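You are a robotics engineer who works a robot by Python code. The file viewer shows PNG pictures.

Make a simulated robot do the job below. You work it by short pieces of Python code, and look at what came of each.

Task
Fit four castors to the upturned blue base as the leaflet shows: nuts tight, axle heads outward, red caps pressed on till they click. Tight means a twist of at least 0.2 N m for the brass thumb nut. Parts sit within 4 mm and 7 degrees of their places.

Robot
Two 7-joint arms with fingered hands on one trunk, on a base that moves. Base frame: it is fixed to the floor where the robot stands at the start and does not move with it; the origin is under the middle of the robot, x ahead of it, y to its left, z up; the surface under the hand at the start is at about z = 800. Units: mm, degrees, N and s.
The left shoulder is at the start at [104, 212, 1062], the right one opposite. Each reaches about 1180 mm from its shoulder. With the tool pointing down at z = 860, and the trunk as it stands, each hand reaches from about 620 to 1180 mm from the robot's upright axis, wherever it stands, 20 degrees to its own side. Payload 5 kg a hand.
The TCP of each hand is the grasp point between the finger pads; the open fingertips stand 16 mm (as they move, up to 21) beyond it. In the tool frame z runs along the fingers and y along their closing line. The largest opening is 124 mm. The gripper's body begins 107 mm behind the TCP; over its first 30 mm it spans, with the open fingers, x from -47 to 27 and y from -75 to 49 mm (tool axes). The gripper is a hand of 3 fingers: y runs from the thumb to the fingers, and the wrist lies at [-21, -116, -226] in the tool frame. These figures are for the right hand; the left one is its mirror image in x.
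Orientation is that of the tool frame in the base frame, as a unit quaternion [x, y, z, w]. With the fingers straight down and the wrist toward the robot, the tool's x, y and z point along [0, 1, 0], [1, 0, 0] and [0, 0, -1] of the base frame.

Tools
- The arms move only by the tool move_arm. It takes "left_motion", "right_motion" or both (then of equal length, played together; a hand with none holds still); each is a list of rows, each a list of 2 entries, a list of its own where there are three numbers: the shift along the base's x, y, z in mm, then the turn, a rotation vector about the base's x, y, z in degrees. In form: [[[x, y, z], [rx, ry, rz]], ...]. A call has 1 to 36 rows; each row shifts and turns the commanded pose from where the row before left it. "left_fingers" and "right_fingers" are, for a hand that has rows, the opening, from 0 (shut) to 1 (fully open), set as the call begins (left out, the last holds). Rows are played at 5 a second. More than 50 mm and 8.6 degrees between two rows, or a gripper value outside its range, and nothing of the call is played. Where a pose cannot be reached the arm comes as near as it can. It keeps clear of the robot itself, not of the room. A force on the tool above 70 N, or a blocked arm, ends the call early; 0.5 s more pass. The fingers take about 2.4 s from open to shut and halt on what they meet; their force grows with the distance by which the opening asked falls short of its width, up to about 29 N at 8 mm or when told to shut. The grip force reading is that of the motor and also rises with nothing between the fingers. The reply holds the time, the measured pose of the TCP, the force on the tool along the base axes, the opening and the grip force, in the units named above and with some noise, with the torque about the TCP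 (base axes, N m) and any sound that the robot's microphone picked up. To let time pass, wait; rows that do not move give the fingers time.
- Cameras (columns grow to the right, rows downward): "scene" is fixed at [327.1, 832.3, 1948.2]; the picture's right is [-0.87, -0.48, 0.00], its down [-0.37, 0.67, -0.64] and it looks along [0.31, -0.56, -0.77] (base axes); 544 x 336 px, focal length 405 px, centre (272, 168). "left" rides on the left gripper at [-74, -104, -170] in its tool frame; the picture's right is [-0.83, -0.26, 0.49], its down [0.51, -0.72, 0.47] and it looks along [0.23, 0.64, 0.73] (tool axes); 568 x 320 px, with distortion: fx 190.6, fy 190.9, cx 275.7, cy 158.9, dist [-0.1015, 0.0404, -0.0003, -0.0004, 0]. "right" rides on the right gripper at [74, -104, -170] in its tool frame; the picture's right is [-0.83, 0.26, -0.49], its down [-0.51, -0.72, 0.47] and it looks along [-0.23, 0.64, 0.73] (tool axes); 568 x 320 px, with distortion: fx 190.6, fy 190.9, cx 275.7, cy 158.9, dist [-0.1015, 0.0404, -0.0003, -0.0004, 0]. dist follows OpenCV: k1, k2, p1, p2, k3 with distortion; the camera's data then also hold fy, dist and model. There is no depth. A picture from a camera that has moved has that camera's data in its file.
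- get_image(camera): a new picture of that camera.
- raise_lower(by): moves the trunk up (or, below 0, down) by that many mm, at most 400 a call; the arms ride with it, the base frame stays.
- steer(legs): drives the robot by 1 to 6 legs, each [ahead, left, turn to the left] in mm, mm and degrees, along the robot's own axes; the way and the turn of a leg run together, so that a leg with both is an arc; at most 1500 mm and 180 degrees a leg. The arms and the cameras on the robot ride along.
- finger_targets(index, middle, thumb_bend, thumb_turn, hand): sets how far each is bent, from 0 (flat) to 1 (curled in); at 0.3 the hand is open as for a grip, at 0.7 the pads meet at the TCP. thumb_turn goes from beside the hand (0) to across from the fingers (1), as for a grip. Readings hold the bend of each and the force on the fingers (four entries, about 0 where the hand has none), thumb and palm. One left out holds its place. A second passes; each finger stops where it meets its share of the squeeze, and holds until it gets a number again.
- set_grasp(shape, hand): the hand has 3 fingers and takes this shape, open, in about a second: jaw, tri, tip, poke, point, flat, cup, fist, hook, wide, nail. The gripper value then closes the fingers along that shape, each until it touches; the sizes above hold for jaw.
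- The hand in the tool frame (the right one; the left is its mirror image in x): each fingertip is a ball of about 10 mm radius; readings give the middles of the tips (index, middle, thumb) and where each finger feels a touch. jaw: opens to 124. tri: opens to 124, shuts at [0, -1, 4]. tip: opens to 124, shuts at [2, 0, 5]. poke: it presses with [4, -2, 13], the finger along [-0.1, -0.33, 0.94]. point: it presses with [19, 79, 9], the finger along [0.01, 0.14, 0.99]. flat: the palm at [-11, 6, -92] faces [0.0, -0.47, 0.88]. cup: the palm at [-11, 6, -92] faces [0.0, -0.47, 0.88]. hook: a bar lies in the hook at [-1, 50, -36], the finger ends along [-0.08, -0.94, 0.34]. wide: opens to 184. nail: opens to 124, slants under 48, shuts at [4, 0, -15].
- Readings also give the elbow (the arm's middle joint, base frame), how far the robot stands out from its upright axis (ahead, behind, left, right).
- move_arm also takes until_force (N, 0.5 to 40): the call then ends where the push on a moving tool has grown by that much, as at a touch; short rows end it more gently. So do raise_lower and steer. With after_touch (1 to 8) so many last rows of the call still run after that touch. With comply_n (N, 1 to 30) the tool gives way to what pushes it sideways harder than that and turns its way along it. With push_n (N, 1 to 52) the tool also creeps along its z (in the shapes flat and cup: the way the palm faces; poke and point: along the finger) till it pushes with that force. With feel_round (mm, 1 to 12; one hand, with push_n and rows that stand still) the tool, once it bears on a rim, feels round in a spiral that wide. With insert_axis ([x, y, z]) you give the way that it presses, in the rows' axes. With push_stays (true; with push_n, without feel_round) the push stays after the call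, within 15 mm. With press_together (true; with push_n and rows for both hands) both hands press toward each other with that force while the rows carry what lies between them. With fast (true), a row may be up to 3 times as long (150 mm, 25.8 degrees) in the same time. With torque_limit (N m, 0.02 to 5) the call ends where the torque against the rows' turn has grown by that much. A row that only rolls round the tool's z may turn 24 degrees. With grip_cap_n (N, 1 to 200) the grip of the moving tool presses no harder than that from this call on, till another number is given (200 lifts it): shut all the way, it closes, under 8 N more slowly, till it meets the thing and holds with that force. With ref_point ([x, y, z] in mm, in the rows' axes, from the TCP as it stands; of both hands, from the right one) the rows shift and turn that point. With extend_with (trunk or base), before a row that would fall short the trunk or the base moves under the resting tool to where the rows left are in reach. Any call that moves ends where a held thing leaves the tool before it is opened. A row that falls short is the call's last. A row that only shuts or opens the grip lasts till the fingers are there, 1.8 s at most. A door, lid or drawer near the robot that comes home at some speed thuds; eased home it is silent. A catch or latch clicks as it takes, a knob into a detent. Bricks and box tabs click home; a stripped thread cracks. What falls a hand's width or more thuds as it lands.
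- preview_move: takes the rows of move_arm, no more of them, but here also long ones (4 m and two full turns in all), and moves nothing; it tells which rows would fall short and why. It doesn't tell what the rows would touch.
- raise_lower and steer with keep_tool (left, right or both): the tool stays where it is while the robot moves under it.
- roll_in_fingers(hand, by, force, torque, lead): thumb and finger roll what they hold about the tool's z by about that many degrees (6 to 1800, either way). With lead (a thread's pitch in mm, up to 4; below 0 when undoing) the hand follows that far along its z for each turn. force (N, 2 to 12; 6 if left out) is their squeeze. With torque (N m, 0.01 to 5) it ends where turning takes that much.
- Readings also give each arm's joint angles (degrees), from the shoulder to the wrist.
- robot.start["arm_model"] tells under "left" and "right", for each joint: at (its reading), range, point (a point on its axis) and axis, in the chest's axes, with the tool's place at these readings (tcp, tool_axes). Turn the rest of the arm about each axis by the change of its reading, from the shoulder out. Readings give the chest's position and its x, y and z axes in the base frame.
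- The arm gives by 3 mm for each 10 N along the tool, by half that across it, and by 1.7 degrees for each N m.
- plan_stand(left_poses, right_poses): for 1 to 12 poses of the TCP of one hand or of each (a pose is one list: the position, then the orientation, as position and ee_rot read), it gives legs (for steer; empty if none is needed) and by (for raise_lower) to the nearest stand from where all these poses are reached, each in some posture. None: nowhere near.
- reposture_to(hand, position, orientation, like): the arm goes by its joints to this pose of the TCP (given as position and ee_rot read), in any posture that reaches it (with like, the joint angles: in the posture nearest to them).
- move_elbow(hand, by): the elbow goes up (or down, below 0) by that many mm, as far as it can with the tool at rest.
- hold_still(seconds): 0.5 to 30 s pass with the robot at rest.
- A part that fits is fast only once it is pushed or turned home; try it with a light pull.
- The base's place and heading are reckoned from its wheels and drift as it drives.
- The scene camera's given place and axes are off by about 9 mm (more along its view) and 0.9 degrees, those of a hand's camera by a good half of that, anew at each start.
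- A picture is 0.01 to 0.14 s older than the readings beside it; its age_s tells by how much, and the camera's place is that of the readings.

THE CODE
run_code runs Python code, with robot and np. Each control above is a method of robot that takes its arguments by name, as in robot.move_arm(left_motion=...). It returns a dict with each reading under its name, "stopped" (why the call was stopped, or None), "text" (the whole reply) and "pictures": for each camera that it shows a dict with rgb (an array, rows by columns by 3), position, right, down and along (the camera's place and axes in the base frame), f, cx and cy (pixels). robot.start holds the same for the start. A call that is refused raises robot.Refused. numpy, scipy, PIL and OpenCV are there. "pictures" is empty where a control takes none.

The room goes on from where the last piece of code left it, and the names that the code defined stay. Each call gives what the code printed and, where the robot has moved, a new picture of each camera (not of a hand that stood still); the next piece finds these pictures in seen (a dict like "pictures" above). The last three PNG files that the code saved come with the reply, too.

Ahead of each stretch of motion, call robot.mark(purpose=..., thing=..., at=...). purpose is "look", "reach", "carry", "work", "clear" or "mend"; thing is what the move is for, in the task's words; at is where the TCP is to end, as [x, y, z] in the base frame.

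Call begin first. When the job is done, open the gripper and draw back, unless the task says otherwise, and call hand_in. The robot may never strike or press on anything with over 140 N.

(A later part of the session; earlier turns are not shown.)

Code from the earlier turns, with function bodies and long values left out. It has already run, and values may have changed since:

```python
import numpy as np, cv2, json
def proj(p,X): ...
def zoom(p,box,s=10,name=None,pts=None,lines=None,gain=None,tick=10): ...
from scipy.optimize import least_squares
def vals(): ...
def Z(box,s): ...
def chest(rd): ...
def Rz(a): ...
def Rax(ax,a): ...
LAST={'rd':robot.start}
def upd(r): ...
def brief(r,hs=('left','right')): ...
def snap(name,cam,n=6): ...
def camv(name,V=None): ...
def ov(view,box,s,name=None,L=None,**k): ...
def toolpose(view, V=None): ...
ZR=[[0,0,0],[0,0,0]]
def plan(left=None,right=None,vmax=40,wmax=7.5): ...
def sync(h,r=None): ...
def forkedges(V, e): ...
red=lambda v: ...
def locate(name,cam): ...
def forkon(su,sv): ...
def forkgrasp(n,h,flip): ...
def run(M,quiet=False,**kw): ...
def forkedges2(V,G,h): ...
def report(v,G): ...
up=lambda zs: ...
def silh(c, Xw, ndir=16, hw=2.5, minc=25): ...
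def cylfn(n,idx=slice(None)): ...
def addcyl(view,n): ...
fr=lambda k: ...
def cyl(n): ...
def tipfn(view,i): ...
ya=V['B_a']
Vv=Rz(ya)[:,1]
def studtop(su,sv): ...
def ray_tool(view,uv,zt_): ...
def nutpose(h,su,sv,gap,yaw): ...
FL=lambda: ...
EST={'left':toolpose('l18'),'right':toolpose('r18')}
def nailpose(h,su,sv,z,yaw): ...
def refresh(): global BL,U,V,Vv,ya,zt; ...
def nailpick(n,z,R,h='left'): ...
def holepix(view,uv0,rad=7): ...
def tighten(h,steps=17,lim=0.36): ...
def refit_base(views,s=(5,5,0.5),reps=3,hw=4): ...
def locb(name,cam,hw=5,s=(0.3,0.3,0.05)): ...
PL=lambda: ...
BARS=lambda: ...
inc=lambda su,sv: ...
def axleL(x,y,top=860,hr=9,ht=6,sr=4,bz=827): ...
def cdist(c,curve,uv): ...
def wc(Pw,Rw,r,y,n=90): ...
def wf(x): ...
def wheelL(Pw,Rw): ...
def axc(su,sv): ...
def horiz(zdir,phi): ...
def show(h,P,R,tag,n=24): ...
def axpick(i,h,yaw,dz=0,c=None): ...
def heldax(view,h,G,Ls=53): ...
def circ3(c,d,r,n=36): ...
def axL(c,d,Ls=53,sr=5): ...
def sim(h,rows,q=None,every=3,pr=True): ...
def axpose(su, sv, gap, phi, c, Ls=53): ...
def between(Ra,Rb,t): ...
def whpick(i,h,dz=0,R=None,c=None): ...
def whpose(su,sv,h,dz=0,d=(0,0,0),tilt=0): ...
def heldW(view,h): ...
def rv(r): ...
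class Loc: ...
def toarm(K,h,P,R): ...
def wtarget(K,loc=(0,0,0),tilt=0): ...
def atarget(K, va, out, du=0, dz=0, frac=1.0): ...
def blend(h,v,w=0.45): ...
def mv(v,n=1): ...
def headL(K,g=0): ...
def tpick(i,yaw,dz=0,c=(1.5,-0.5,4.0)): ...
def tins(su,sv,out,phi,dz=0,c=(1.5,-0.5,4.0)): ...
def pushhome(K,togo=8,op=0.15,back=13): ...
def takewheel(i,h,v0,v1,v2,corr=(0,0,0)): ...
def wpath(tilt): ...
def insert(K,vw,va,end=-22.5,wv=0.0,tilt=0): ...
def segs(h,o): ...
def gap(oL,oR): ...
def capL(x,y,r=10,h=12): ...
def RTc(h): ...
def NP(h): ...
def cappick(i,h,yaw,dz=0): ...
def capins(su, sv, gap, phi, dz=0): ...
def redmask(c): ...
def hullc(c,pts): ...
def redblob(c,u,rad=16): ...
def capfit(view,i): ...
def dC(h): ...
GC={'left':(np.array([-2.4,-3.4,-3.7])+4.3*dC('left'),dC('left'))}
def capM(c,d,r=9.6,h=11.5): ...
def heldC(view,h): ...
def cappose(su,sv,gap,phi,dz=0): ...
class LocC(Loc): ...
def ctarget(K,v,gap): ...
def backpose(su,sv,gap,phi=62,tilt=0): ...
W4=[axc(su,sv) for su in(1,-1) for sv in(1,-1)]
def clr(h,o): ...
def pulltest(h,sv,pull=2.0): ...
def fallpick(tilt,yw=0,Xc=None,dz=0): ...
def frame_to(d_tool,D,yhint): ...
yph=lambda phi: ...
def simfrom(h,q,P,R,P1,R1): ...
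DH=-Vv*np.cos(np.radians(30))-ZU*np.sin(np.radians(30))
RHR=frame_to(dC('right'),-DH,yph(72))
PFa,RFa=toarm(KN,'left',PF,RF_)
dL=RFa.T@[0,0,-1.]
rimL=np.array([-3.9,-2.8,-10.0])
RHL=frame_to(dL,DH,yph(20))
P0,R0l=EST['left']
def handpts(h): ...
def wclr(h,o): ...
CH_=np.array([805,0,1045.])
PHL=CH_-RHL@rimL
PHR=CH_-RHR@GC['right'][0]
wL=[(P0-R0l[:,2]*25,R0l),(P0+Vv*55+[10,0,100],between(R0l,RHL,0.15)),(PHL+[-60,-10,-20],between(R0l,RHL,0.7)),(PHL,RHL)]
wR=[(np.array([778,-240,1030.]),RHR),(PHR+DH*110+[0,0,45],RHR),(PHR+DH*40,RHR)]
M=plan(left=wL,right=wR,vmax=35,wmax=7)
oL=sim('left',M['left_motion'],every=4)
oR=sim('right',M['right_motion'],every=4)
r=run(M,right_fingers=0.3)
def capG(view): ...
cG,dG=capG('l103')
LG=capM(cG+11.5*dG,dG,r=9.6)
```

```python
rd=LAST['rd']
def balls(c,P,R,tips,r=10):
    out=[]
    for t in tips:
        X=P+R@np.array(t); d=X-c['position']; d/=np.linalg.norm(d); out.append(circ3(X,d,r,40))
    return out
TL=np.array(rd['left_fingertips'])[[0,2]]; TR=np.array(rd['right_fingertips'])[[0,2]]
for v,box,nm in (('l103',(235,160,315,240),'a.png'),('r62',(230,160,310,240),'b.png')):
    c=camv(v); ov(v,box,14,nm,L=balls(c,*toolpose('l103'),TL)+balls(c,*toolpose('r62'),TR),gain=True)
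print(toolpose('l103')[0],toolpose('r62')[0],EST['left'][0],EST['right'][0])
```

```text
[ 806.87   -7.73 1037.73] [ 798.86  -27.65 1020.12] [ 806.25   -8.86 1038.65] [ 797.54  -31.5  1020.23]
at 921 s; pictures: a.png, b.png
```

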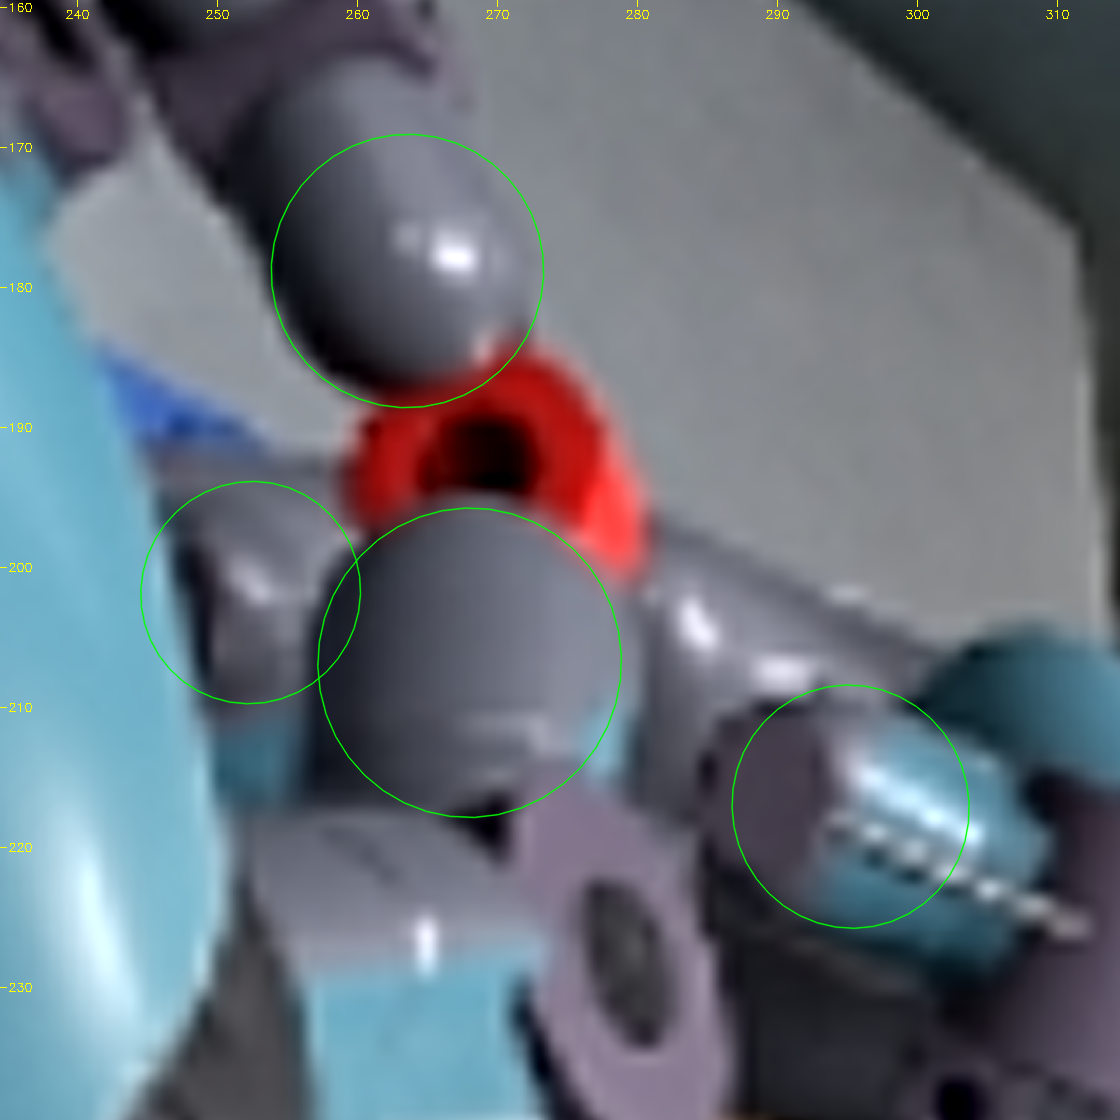

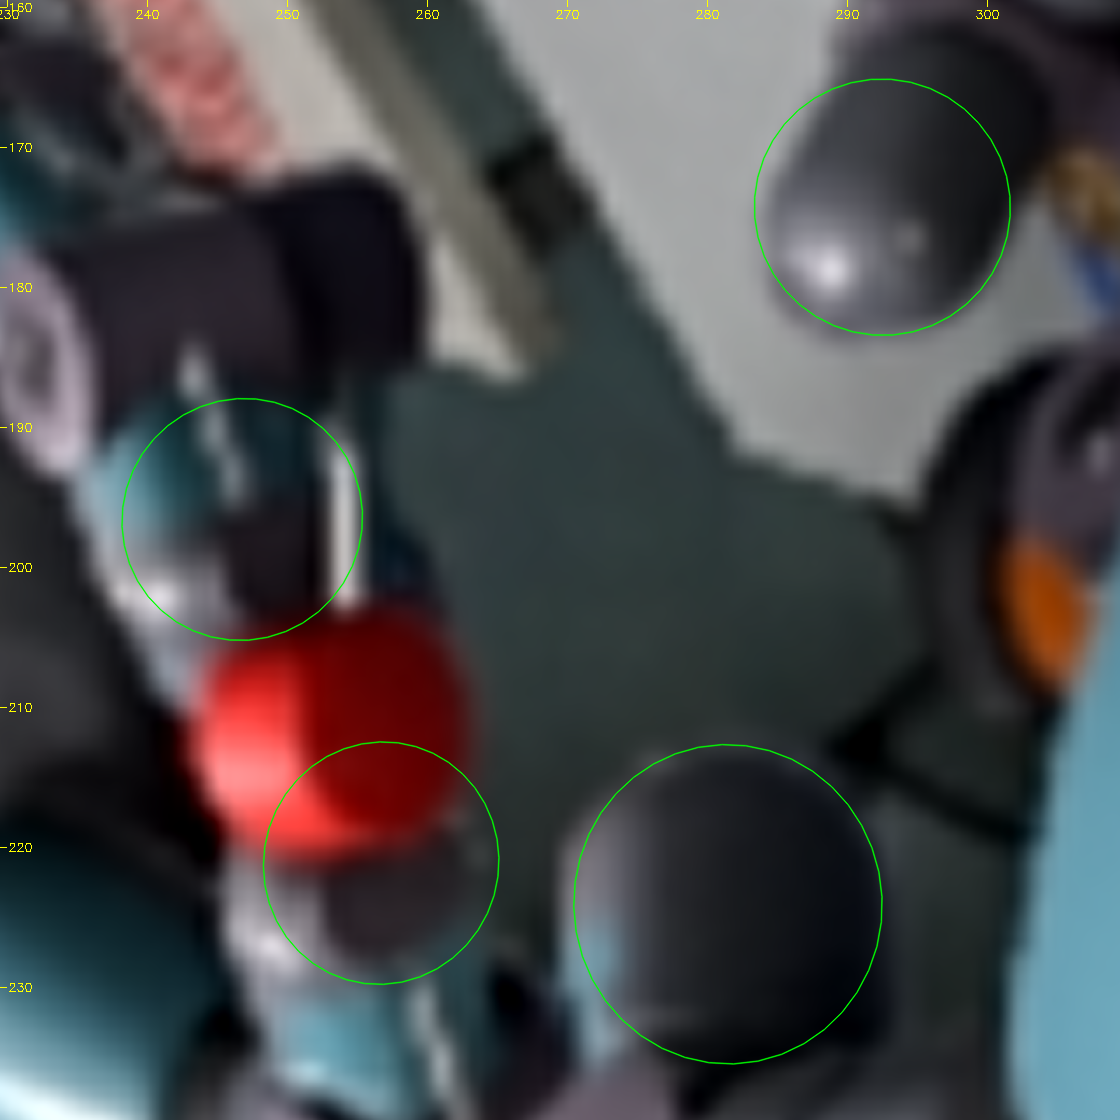

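```python
HO=[]
def hadd(vl,vr,v,box,z,L):
    zz=Z(box,z)
    for l in L: HO.append((vl,vr,v,l[0],l[1],np.array([zz(*p) for p in np.atleast_2d(l[2])]),l[3] if len(l)>3 else 0.35))
HPAR={'t':([0,0,0],[3,3,3]),'rim':(rimL,[1.2,1.5,1.0]),'cr':([0,0,0],[3,5,3]),'r':([9.5],[0.25])}
def hstate(x,vl,vr):
    Pl,Rl=toolpose(vl); Pr,Rr=toolpose(vr); cr=dict(camv(vr)); t=x['t']+x.get(vr,0); cr['position']=cr['position']+t
    return Pl,Rl,Pr+t,Rr,camv(vl),cr,Pl+Rl@x['rim'],Rl@rv(x['cr'])@dL
def hres(x,o):
    vl,vr,v,k,a,uv,sg=o; Pl,Rl,Pr,Rr,cl,cr,c,d=hstate(x,vl,vr); cam=cl if v==vl else cr
    if k=='cap': return cdist(cam,circ3(c+a*d,d,x['r'][0],60),uv)/sg
    if k=='c': return (proj(cam,c+a*d)-uv[0])/sg
    if k=='tl': return (proj(cam,Pl+Rl@a)-uv[0])/sg
    if k=='tr': return (proj(cam,Pr+Rr@a)-uv[0])/sg
def hsolve():
    ks=list(HPAR); n=np.cumsum([0]+[len(HPAR[k][0]) for k in ks]); m=np.concatenate([HPAR[k][0] for k in ks]).astype(float); sg=np.concatenate([HPAR[k][1] for k in ks])
    un=lambda x:{k:x[n[i]:n[i+1]] for i,k in enumerate(ks)}
    o=least_squares(lambda x:np.r_[np.concatenate([hres(un(x),ob) for ob in HO]),(x-m)/sg],m,x_scale=sg); x=un(o.x)
    print('cost',round(o.cost,1),{k:np.round(v,2).tolist() for k,v in x.items()},'sd',np.sqrt(np.diag(np.linalg.inv(o.jac.T@o.jac)))[:9])
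    for ob in HO: print('  ',ob[2],ob[3],np.round(hres(x,ob)*ob[6],1))
    return x
hadd('l103','r62','l103',(235,160),14,[('c',0,(478,466),0.4),('cap',0,[(345,480),(520,345),(590,400),(610,460)],0.45),('cap',11.5,[(648,520),(640,575)],0.45),('tr',TR[1],(825,812),1.0)])
hadd('l103','r62','r62',(230,160),14,[('cap',11.5,[(298,720),(320,800),(470,700),(440,630),(380,603),(450,805)]),('cap',0,[(190,740),(215,670),(215,825),(300,866)]),('tl',TL[1],(342,900),1.0),('tl',TL[0],(210,565),1.2)])
x=hsolve()
Pl,Rl,Pr,Rr,cl,cr,c,d=hstate(x,'l103','r62'); LG=capM(c+11.5*d,d,r=x['r'][0])
zoom(cl,(250,175,300,225),16,'a.png',lines=[proj(cl,l) for l in LG]); zoom(cr,(230,185,280,235),16,'b.png',lines=[proj(cr,l) for l in LG])
print('rim in right tool',Rr.T@(c-Pr),'axis',Rr.T@-d,dC('right'))
```

```text
cost 14.1 {'t': [1.24, -0.76, -4.14], 'rim': [-6.06, -2.36, -10.12], 'cr': [0.45, -0.33, -0.18], 'r': [9.83]} sd [0.52 1.58 0.51 0.32 0.48 0.67 2.04 1.42 2.87]
   l103 c [0.1 0.2]
   l103 cap [ 0.  -0.4  0.5  0.5]
   l103 cap [-0.7 -0.5]
   l103 tr [-0.9 -0.7]
   r62 cap [-0.3 -0.5  0.1  0.3  0.  -0.4]
   r62 cap [ 0.5 -0.2  0.6  0.4]
   r62 tl [0.5 0.2]
   r62 tl [-0.1 -0.4]
rim in right tool [18.97 -9.37 36.92] axis [0.35 0.01 0.94] [0.34 0.   0.94]
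at 921 s; pictures: a.png, b.png
```

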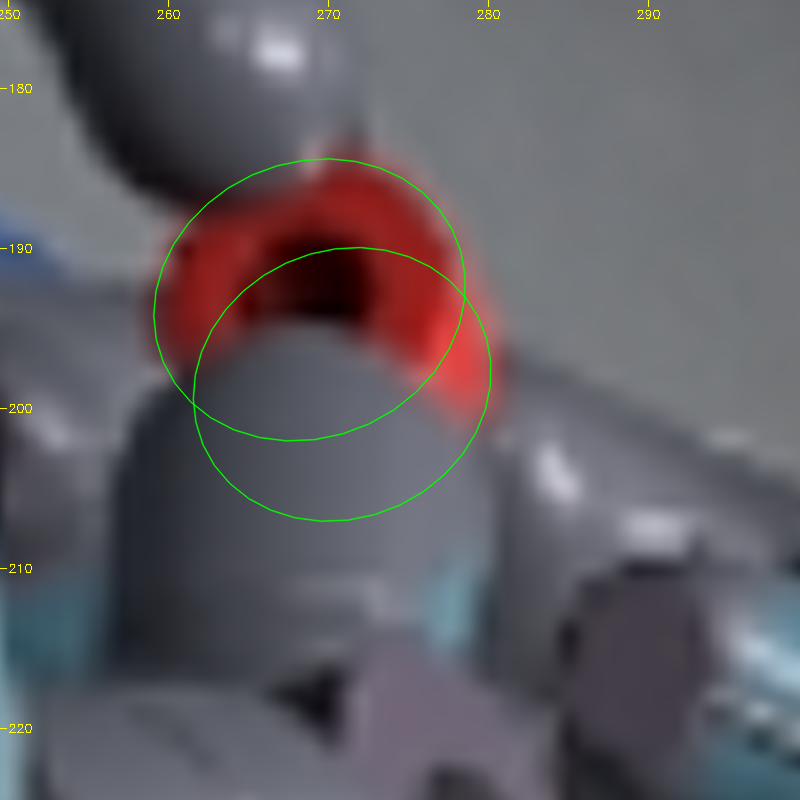

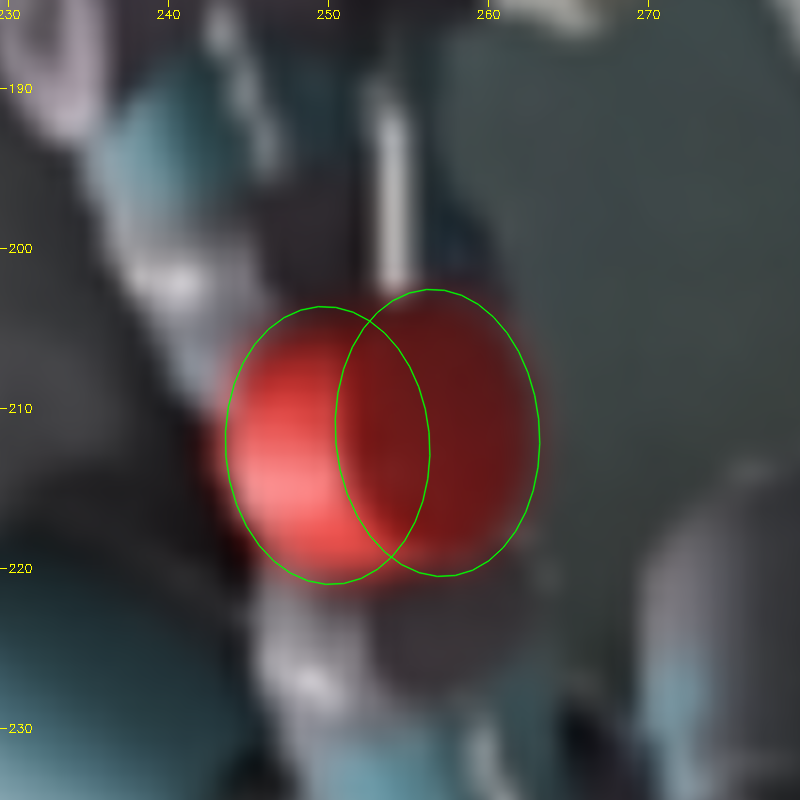

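```python
RT=frame_to(dC('right'),-d,Rax(-DH,0)@yph(86)); GT=np.array([4.3,-3.0,0.5])
PT=c-RT@GT
print('angle between pinches',np.degrees(np.arccos(abs(RT[:,1]@Rl[:,1]))))
EST['right']=(Pr-x['t'],Rr)   # go on from the measured pose
PTa=PT-x['t']
wR=[(PTa+d*16,RT),(PTa,RT)]
M=plan(right=wR,vmax=7,wmax=5); o=sim('right',M['right_motion'],every=20); print(len(o))
robot.mark(purpose='mend',thing='fallen red cap',at=PTa.tolist())
r=run(M,until_force=3)
snap('l104','left'); snap('r63','right')
Pl,Rl,Pr,Rr,cl,cr,c,d=hstate(x,'l104','r63'); LG=capM(c+11.5*d,d,r=x['r'][0])
zoom(cl,(235,165,305,235),14,'a.png',lines=[proj(cl,l) for l in LG+balls(cl,Pr,Rr,TR)],gain=True); zoom(cr,(245,165,315,235),14,'b.png',lines=[proj(cr,l) for l in LG],gain=True)
print('rim in right tool',Rr.T@(c-Pr),'axis',Rr.T@-d)
```

```text
angle between pinches 67.35511543652771
0 [ 799.  -26. 1023.] q [107.  60. -69. 110. 145. -40.  89.] e 0.1 elb [ 450. -581.  977.] wr [ 771. -279. 1024.] tip [ 789.   27. 1045.]
7 [ 802.    3. 1046.] q [110.  55. -70. 106. 151. -47.  97.] e 0.0 elb [ 486. -557.  981.] wr [ 802. -252. 1042.] tip [ 792.   54. 1072.]
8
right aim [ 802.05    2.6  1046.09] off [-2.95  0.1  -0.39] cam off [-0.82 -0.95 -0.26] ang [-0.14 -0.1   0.2 ]
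t 922.7 stopped: None
  right P [799.1, 2.7, 1045.7] F [-0.2, 0.0, 0.3] M [0.03, 0.03, -0.02] w 37.3 grip 0.0 ff [0.0, 0.0, 0.0, 0.0, 0.1, 0.0] 
     q [105.8, 54.3, -63.3, 106.3, 146.0, -49.0, 101.1] elb [487.4, -551.8, 958.7] tips [[4.1, 29.2, -14.9], [-13.1, -4.3, -56.4], [2.7, -28.7, -16.1]]
  >> right joints allow a turn about the tool's z of: [80.0, -280.0]
rim in right tool [ 5.18 -2.41  1.43] axis [ 0.35 -0.    0.94]
at 923 s; pictures: scene, right, a.png, b.png
```

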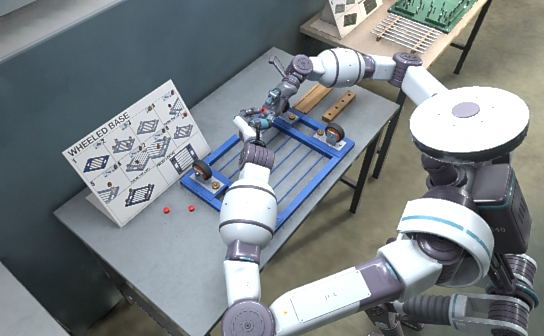

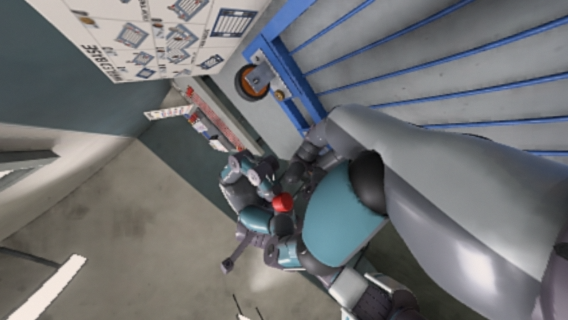

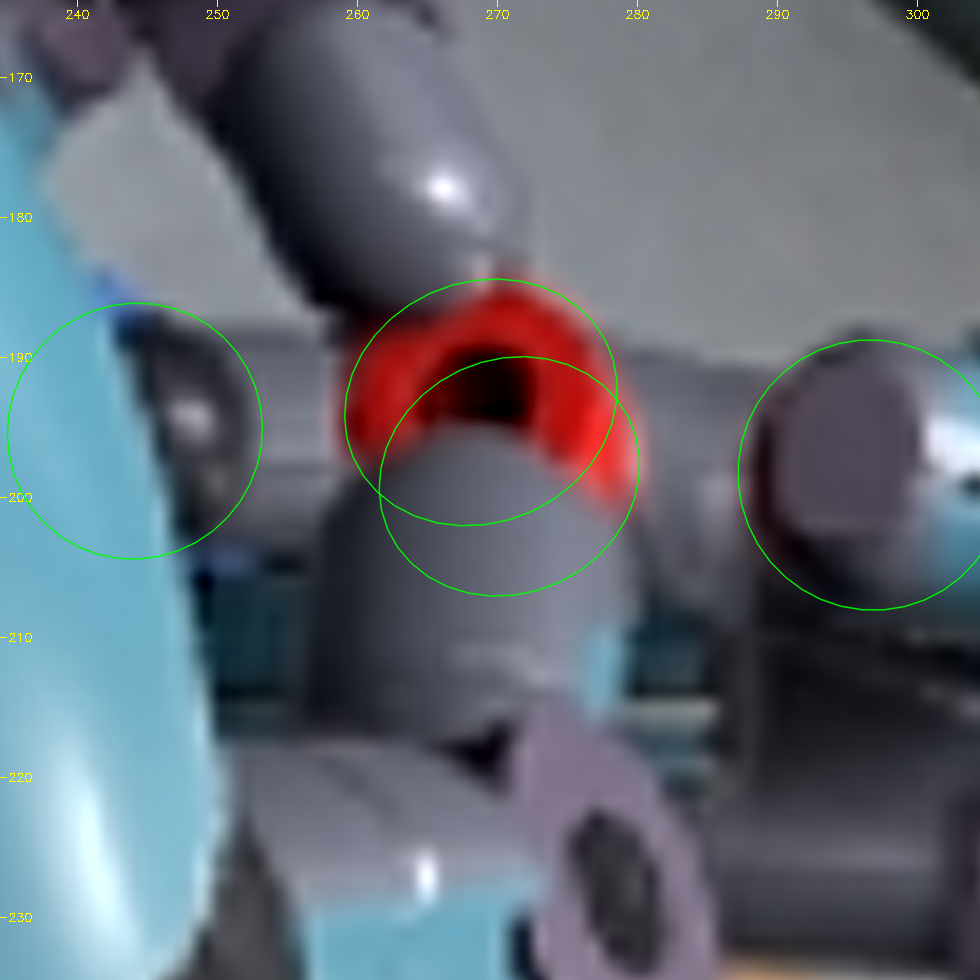

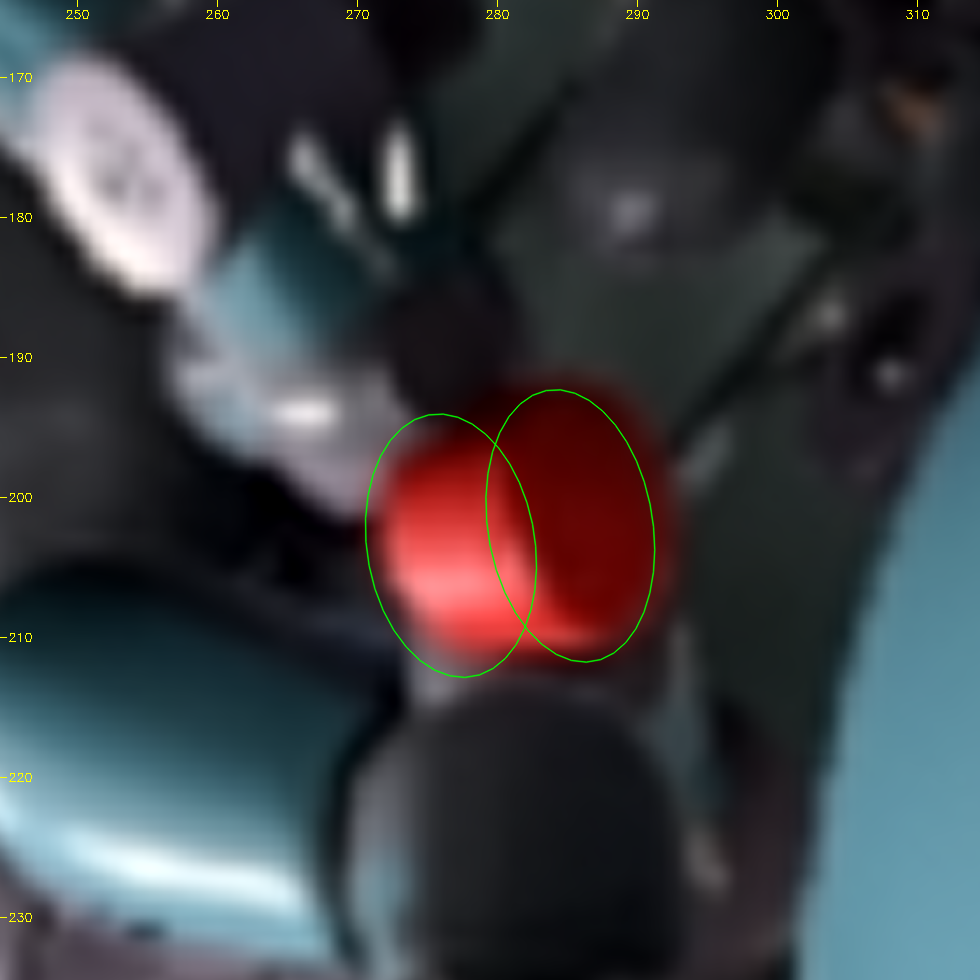

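```python
r=run({'right_motion':[ZR]*7},right_fingers=0,grip_cap_n=12); brief(r,['left'])
print(r.get('right_touch'),r.get('left_touch'))
snap('r64','right'); snap('l105','left')
zoom(camv('r64'),(245,165,315,235),14,'b.png',gain=True); zoom(camv('l105'),(235,165,305,235),14,'a.png',gain=True)
```

```text
right aim [ 801.85    2.36 1046.03] off [-1.05 -0.26 -0.53] cam off [ 0.72 -1.01  0.36] ang [-0.07 -0.05  0.23]
t 926.0 stopped: None
  right P [800.8, 2.1, 1045.5] F [2.0, -1.5, -0.8] M [0.01, 0.03, 0.01] w 11.1 grip 5.4 ff [6.8, 0.0, 0.0, 0.1, 4.8, 0.0] 
     q [105.8, 54.4, -63.3, 106.3, 146.0, -49.0, 101.0] elb [483.9, -551.3, 959.4] tips [[5.3, 14.0, -14.4], [-12.9, -4.3, -68.8], [3.6, -18.6, -17.0]]
  >> right joints allow a turn about the tool's z of: [80.0, -280.0]
t 926.0 stopped: None
  left P [806.2, -7.9, 1040.3] F [-1.8, 0.9, 2.9] M [0.01, 0.02, 0.02] w 8.6 grip 11.6 ff [9.5, 0.0, 0.0, 0.0, 12.0, 0.1] 
     q [121.5, 54.3, -78.6, 121.7, 67.2, -26.2, 120.7] elb [502.2, 610.2, 1031.8] tips [[-6.6, 13.4, -13.6], [11.8, -1.7, -71.3], [-3.6, -19.2, -16.6]]
  >> right joints allow a turn about the tool's z of: [80.0, -280.0]
[[3.9, 6.8, -7.8], None, [3.1, -12.2, -9.9]] [[-2.8, 6.2, -7.6], None, [-4.6, -12.3, -11.7]]
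at 926 s; pictures: scene, right, b.png, a.png
```

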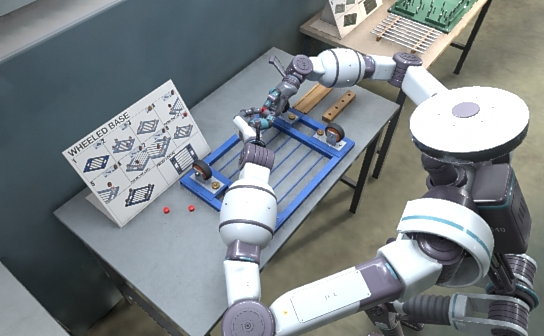

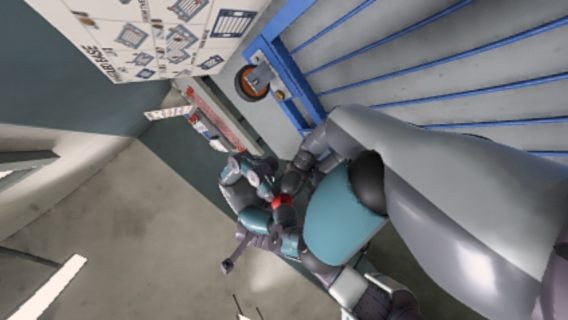

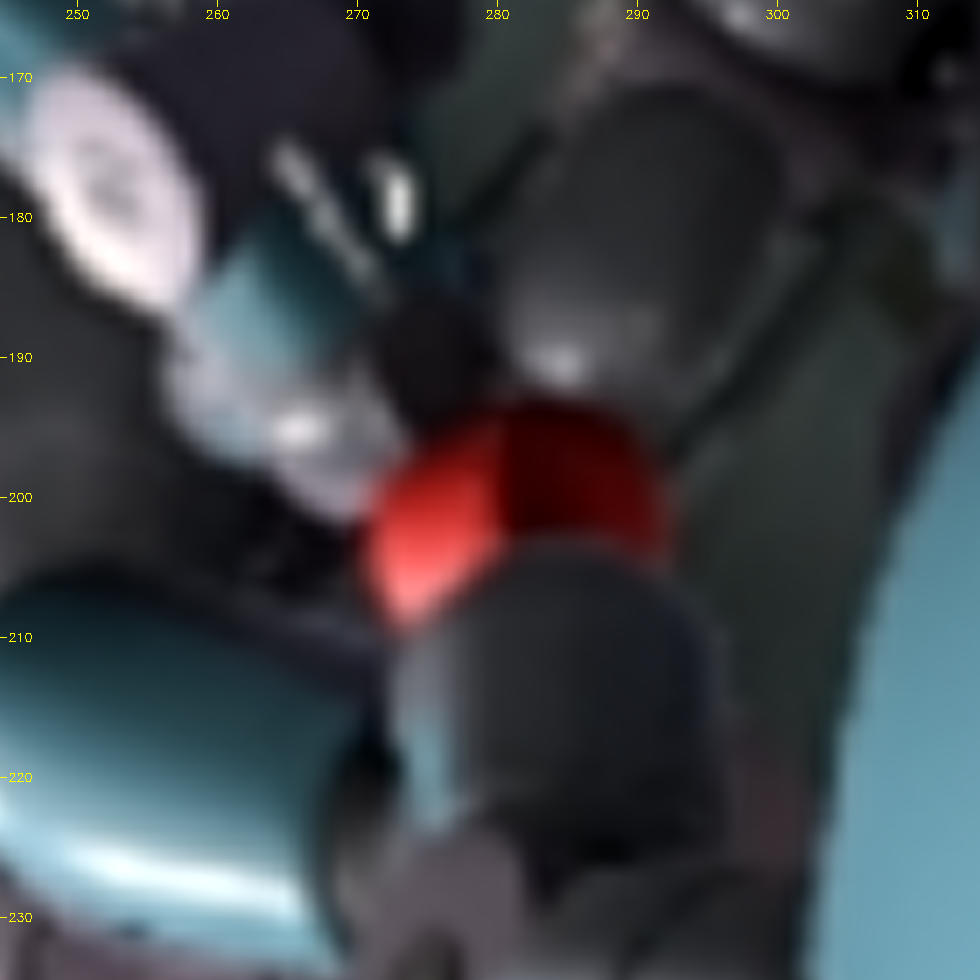

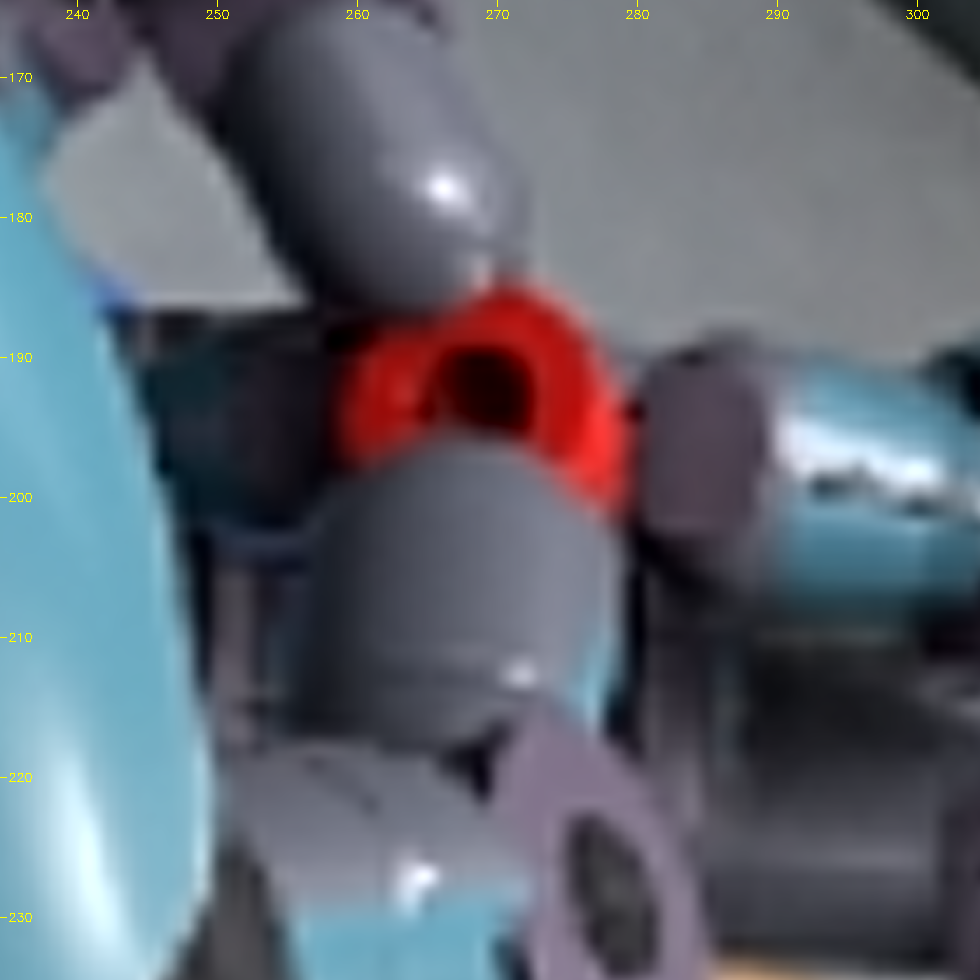

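```python
r=run({'right_motion':[ZR]*2},right_fingers=0,grip_cap_n=12,quiet=True)
ff=r['right_finger forces']; print(ff,r['right_gripper_width'],r.get('right_touch'),r['right_ft_force'],r['left_ft_force'])
if min(ff[0],ff[4])>7:
    r=run({'left_motion':[ZR]*4},left_fingers=0.3); brief(r,['right']); print(r.get('right_touch'),r.get('left_touch'))
snap('r65','right'); snap('l106','left')
zoom(camv('r65'),(245,165,315,235),14,'b.png',gain=True); zoom(camv('l106'),(235,165,305,235),14,'a.png',gain=True)
```

```text
[6.7, 0.1, 0.0, 0.0, 4.5, 0.0] 11.1 [[4.0, 6.9, -7.8], None, [2.6, -12.3, -9.4]] [0.8, -0.8, 0.7] [0.1, 1.3, 3.9]
at 927 s; pictures: scene, b.png, a.png
```

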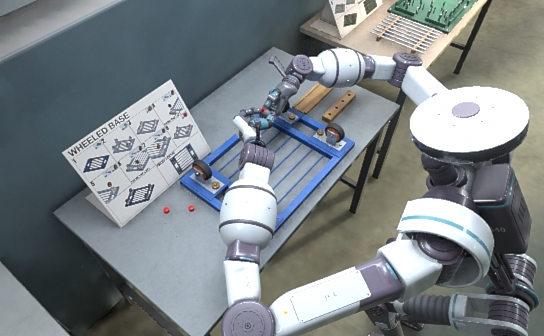

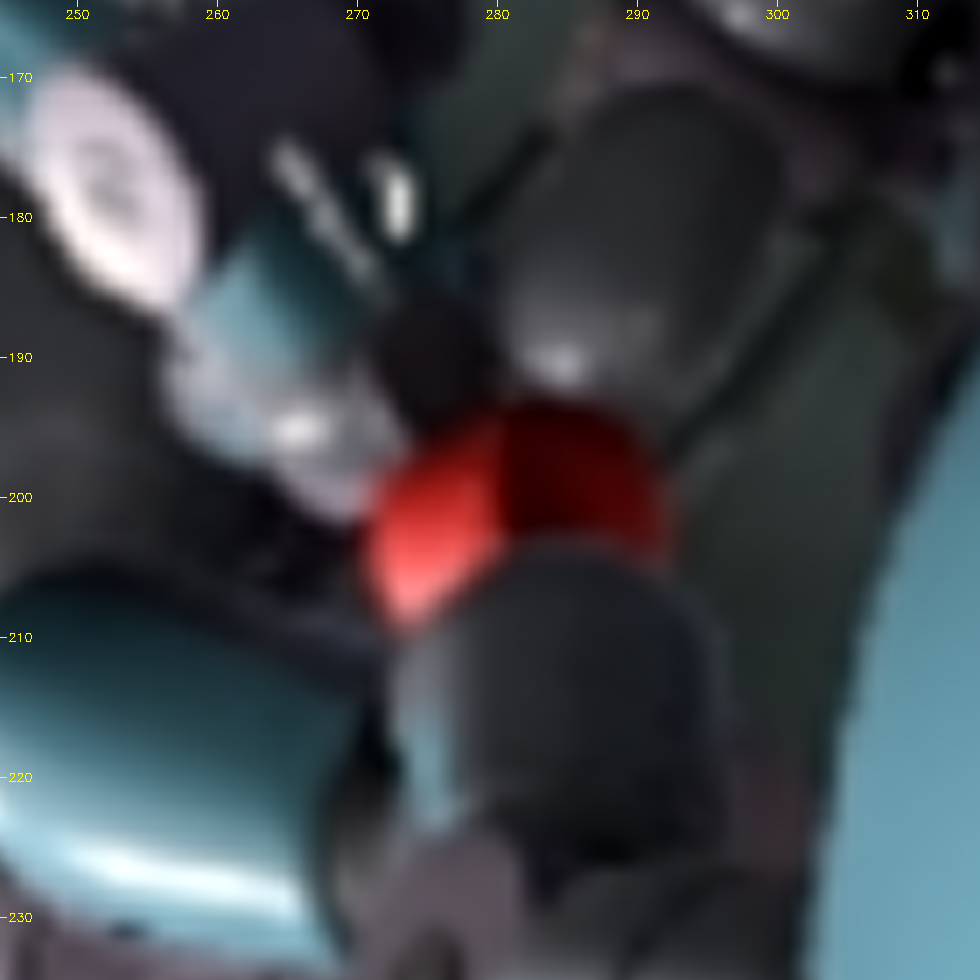

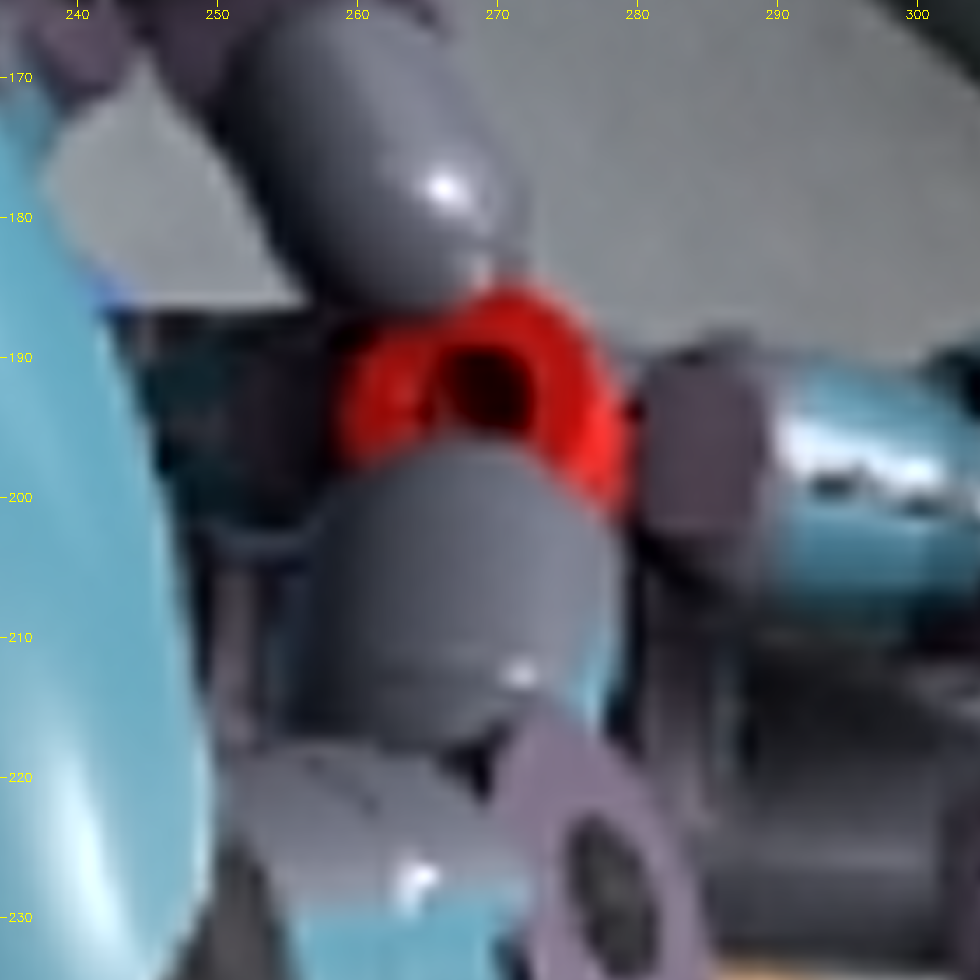

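```python
r=run({'left_motion':[ZR]*3},left_fingers=0,grip_cap_n=2.5,quiet=True)
def st(r):
    for h in('left','right'): print(h,r[h+'_finger forces'],r[h+'_gripper_width'],r.get(h+'_touch'),r[h+'_ft_force'])
st(r)
snap('r66','right'); snap('l107','left')
zoom(camv('r66'),(245,165,315,235),14,'b.png',gain=True); zoom(camv('l107'),(235,165,305,235),14,'a.png',gain=True)
```

```text
left [3.5, 0.0, 0.0, 0.0, 4.6, 0.0] 9.4 [[-3.2, 4.7, -11.8], None, [-3.2, -13.3, -11.2]] [-0.6, -0.5, 1.3]
right [6.3, 0.1, 0.0, 0.0, 4.4, 0.0] 11.1 [[5.0, 6.8, -7.2], None, [2.1, -11.4, -8.2]] [0.3, -1.3, 0.6]
at 928 s; pictures: scene, b.png, a.png
```

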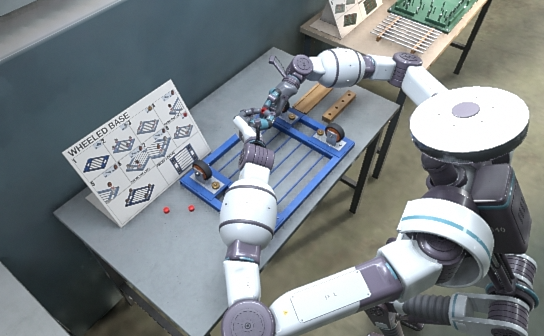

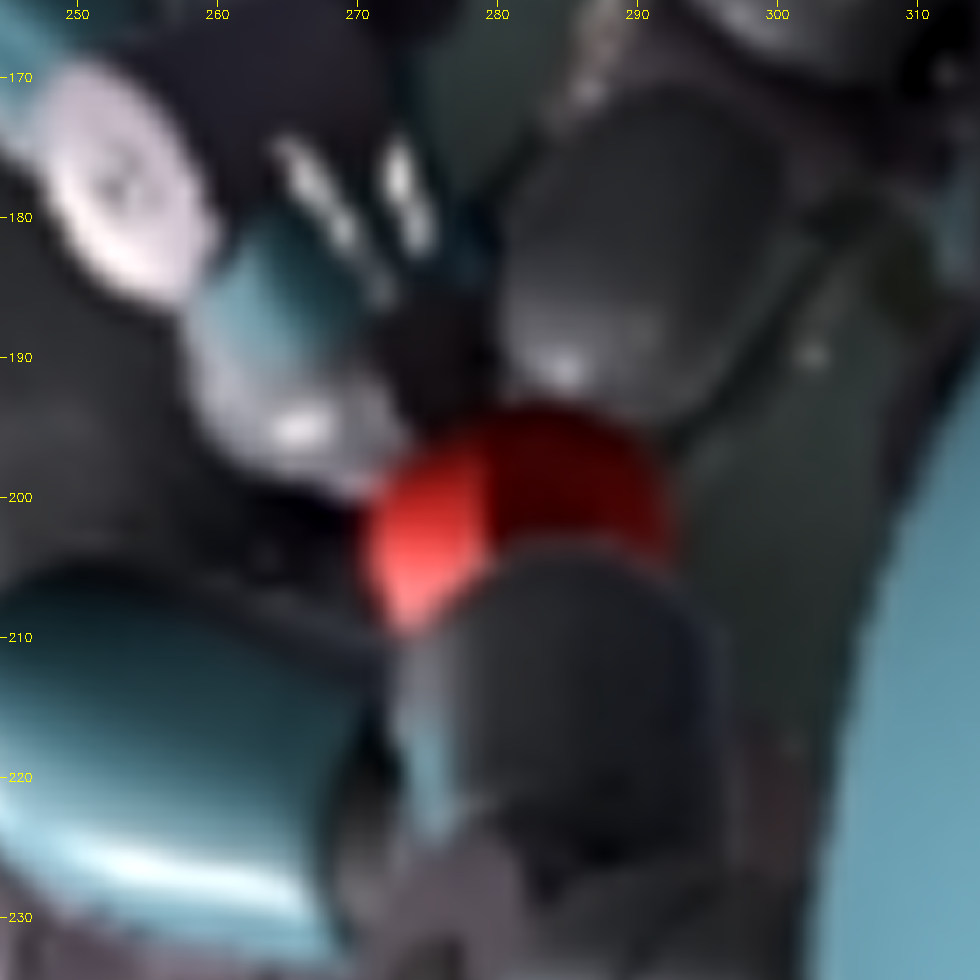

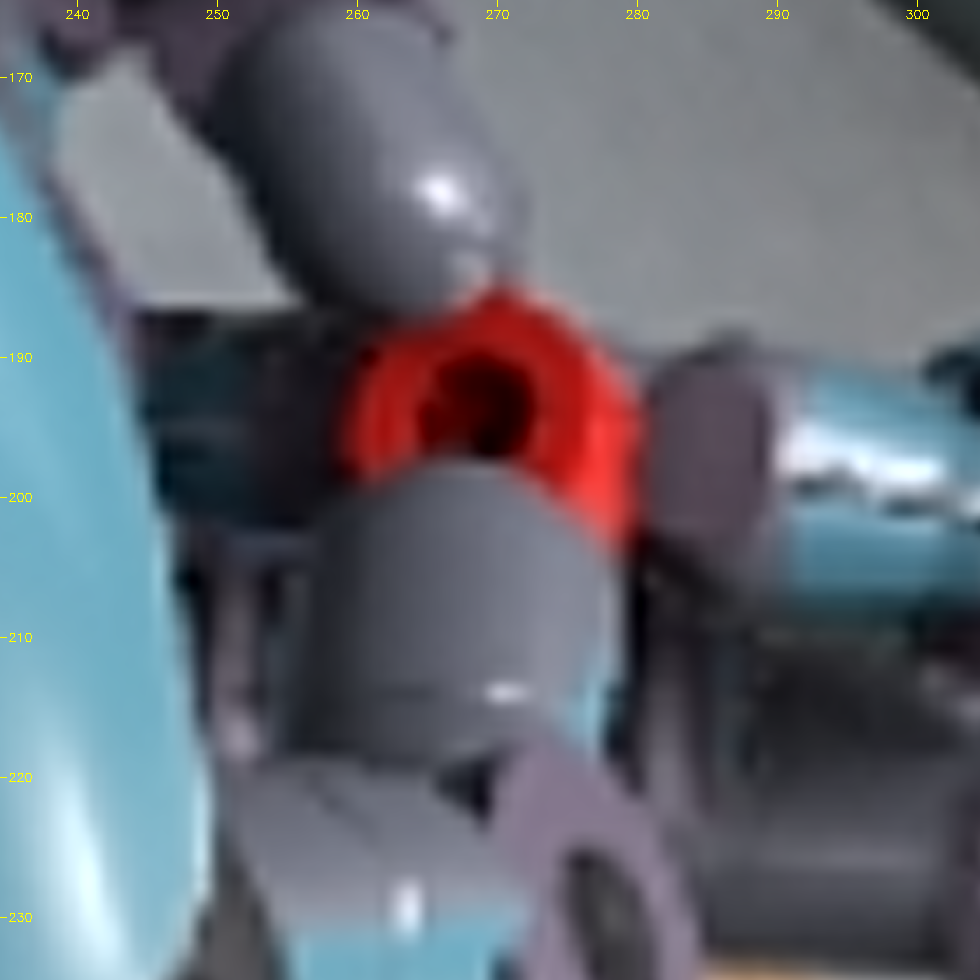

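```python
r=run({'right_motion':[ZR]*3},right_fingers=0,grip_cap_n=14,quiet=True); st(r); print(r['right_finger_force'],r['right_fingertips'],r['right_bend']); print([l for l in r['text'].split('\n') if not l.startswith(('left','right','time'))])
```

```text
left [2.1, 0.0, 0.2, 0.0, 3.0, 0.0] 10.6 [[-3.6, 5.1, -13.0], None, [-3.4, -12.7, -12.1]] [-0.2, 0.0, 1.9]
right [6.0, 0.1, 0.1, 0.1, 4.3, 0.0] 11.0 [[5.2, 6.7, -6.5], None, [3.3, -12.6, -6.7]] [0.4, -0.4, 0.3]
6.9 [[5.7, 13.2, -14.7], [-12.8, -3.3, -70.1], [3.6, -19.3, -16.8]] [0.74, 1.0, 0.5, 1.0]
['trunk travel left (down, up): [-246.0, 317.0]', 'robot x, y, heading: [89.9, 27.8, 0.0]', 'stands out: [814.0, 301.0, 661.0, 674.0]', 'chest position: [179.5, 29.2, 1069.5]', 'chest axes: [[0.792, 0.0017, -0.6105], [-0.0021, 1.0, 0.0], [0.6105, 0.0013, 0.792]]']
at 928 s; pictures: scene
```

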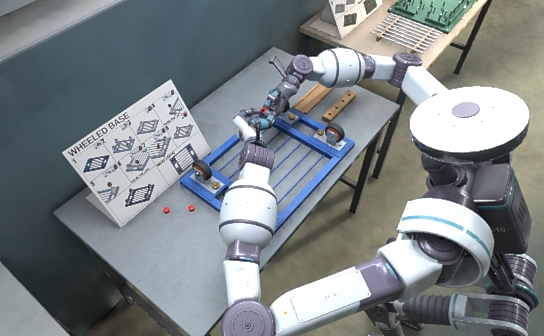

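```python
r=run({'left_motion':[ZR]*4},left_fingers=0.3,quiet=True); st(r); print(r['right_finger_force'])
snap('r67','right'); snap('l108','left')
ov('r67',(245,165,315,235),14,'b.png',L=capM(*heldC('r67','right'),r=9.6),gain=True); zoom(camv('l108'),(235,165,305,235),14,'a.png',gain=True)
cp,cR=chest(LAST['rd'])
PBK,RBK=backpose(-1,1,6,tilt=8); PG,RG=cappose(-1,1,22,45)
Pl,Rl=EST['left']; Pr,Rr=EST['right']
wL=[(Pl-DH*35,Rl),(Pl+Vv*170+[-40,0,20],between(Rl,RBK,0.4)),(PBK+Vv*70+[0,0,110],RBK)]
wR=[(Pr+DH*4,Rr),(np.array([765,25,1010.]),between(Rr,RG,0.45)),(PG-Vv*95+[0,0,55],RG)]
M=plan(left=wL,right=wR,vmax=40,wmax=7)
oL=sim('left',M['left_motion'],every=3); oR=sim('right',M['right_motion'],every=3); print([gap(a,b) for a,b in zip(oL,oR)],wclr('left',oL),wclr('right',oR),clr('right',oR))
print(simfrom('left',oL[-1][2],*wL[-1],PBK,RBK)); print(simfrom('right',oR[-1][2],*wR[-1],PG,RG))
```

```text
left [0.1, 0.1, 0.0, 0.0, 0.2, 0.0] 38.0 None [0.5, -0.2, 0.0]
right [4.5, 0.0, 0.0, 0.1, 4.7, 0.0] 10.3 [[4.8, 5.9, -6.9], None, [3.0, -12.2, -8.2]] [-0.5, 0.0, 0.0]
6.3
0 [ 810.    7. 1050.] q [123.  56. -79. 121.  72. -25. 117.] e 0.0 elb [ 491.  618. 1041.] wr [ 708.  236. 1097.] tip [ 806.  -50. 1041.]
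3 [ 804.  112. 1058.] q [126.  66. -79. 119. 106. -34.  94.] e 0.1 elb [ 421.  664. 1059.] wr [ 714.  339. 1130.] tip [ 799.   55. 1048.]
6 [ 781.  219. 1051.] q [126.  75. -76. 114. 124. -50.  86.] e 0.0 elb [ 355.  693. 1061.] wr [ 711.  443. 1149.] tip [ 773.  163. 1042.]
9 [ 735.  318. 1014.] q [124.  83. -77. 111. 133. -64.  83.] e 0.0 elb [ 288.  712. 1060.] wr [ 689.  539. 1131.] tip [ 725.  261. 1005.]
11 [712. 353. 994.] q [123.  86. -78. 110. 135. -69.  82.] e 0.3 elb [ 262.  716. 1060.] wr [ 677.  573. 1117.] tip [702. 297. 986.]
0 [ 799.   -1. 1041.] q [106.  55. -64. 107. 145. -49. 101.] e 0.1 elb [ 482. -555.  961.] wr [ 798. -256. 1042.] tip [ 788.   50. 1065.]
3 [ 779.   13. 1021.] q [112.  57. -69. 113. 131. -44. 106.] e 0.0 elb [ 475. -567.  990.] wr [ 762. -237. 1064.] tip [ 768.   69. 1035.]
6 [745.  40. 993.] q [119.  59. -77. 122. 111. -39. 118.] e 0.0 elb [ 474. -572. 1023.] wr [ 705. -198. 1074.] tip [735.  97. 995.]
9 [690.  84. 949.] q [125.  56. -86. 134.  77. -40. 145.] e 0.0 elb [ 494. -558. 1045.] wr [ 622. -134. 1062.] tip [684. 141. 939.]
11 [664. 104. 929.] q [124.  53. -87. 138.  63. -45. 156.] e 0.0 elb [ 514. -541. 1040.] wr [ 584. -104. 1051.] tip [660. 161. 915.]
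[-53, -25, 7, 38, 69, 97, 122, 143, 161, 177, 187, 192] [125, 124, 122, 125, 127, 134, 138, 131, 121, 117, 120, 125] [116, 113, 114, 117, 122, 128, 136, 130, 126, 127, 131, 127] [74, 82, 91, 102, 113, 115, 106, 96, 86, 78, 75, 71]
(array([116.27,  84.26, -84.48, 117.21, 129.36, -54.05,  80.97]), np.float64(0.17787890855568345), array([[ 195.07,  157.13, 1057.29],
       [ 194.9 ,  240.93, 1057.29],
       [ 208.63,  383.75, 1054.46],
       [ 276.35,  713.52, 1044.25],
       [ 413.91,  667.22, 1030.6 ],
       [ 665.11,  504.56, 1006.49],
       [ 673.44,  462.97,  971.43]]), np.float64(26.78890302072493))
(array([118.07,  38.77, -88.92, 131.53,  49.27, -48.24, 164.49]), np.float64(0.15340018501550645), array([[ 195.61,  -98.77, 1057.29],
       [ 195.78, -182.47, 1057.29],
       [ 306.29, -272.12, 1038.67],
       [ 586.51, -453.24,  992.22],
       [ 615.2 , -310.3 ,  989.8 ],
       [ 600.93,  -10.36,  996.39],
       [ 620.8 ,   27.98,  962.43]]), np.float64(7.510159022880288))
at 930 s; pictures: scene, left, b.png, a.png
```

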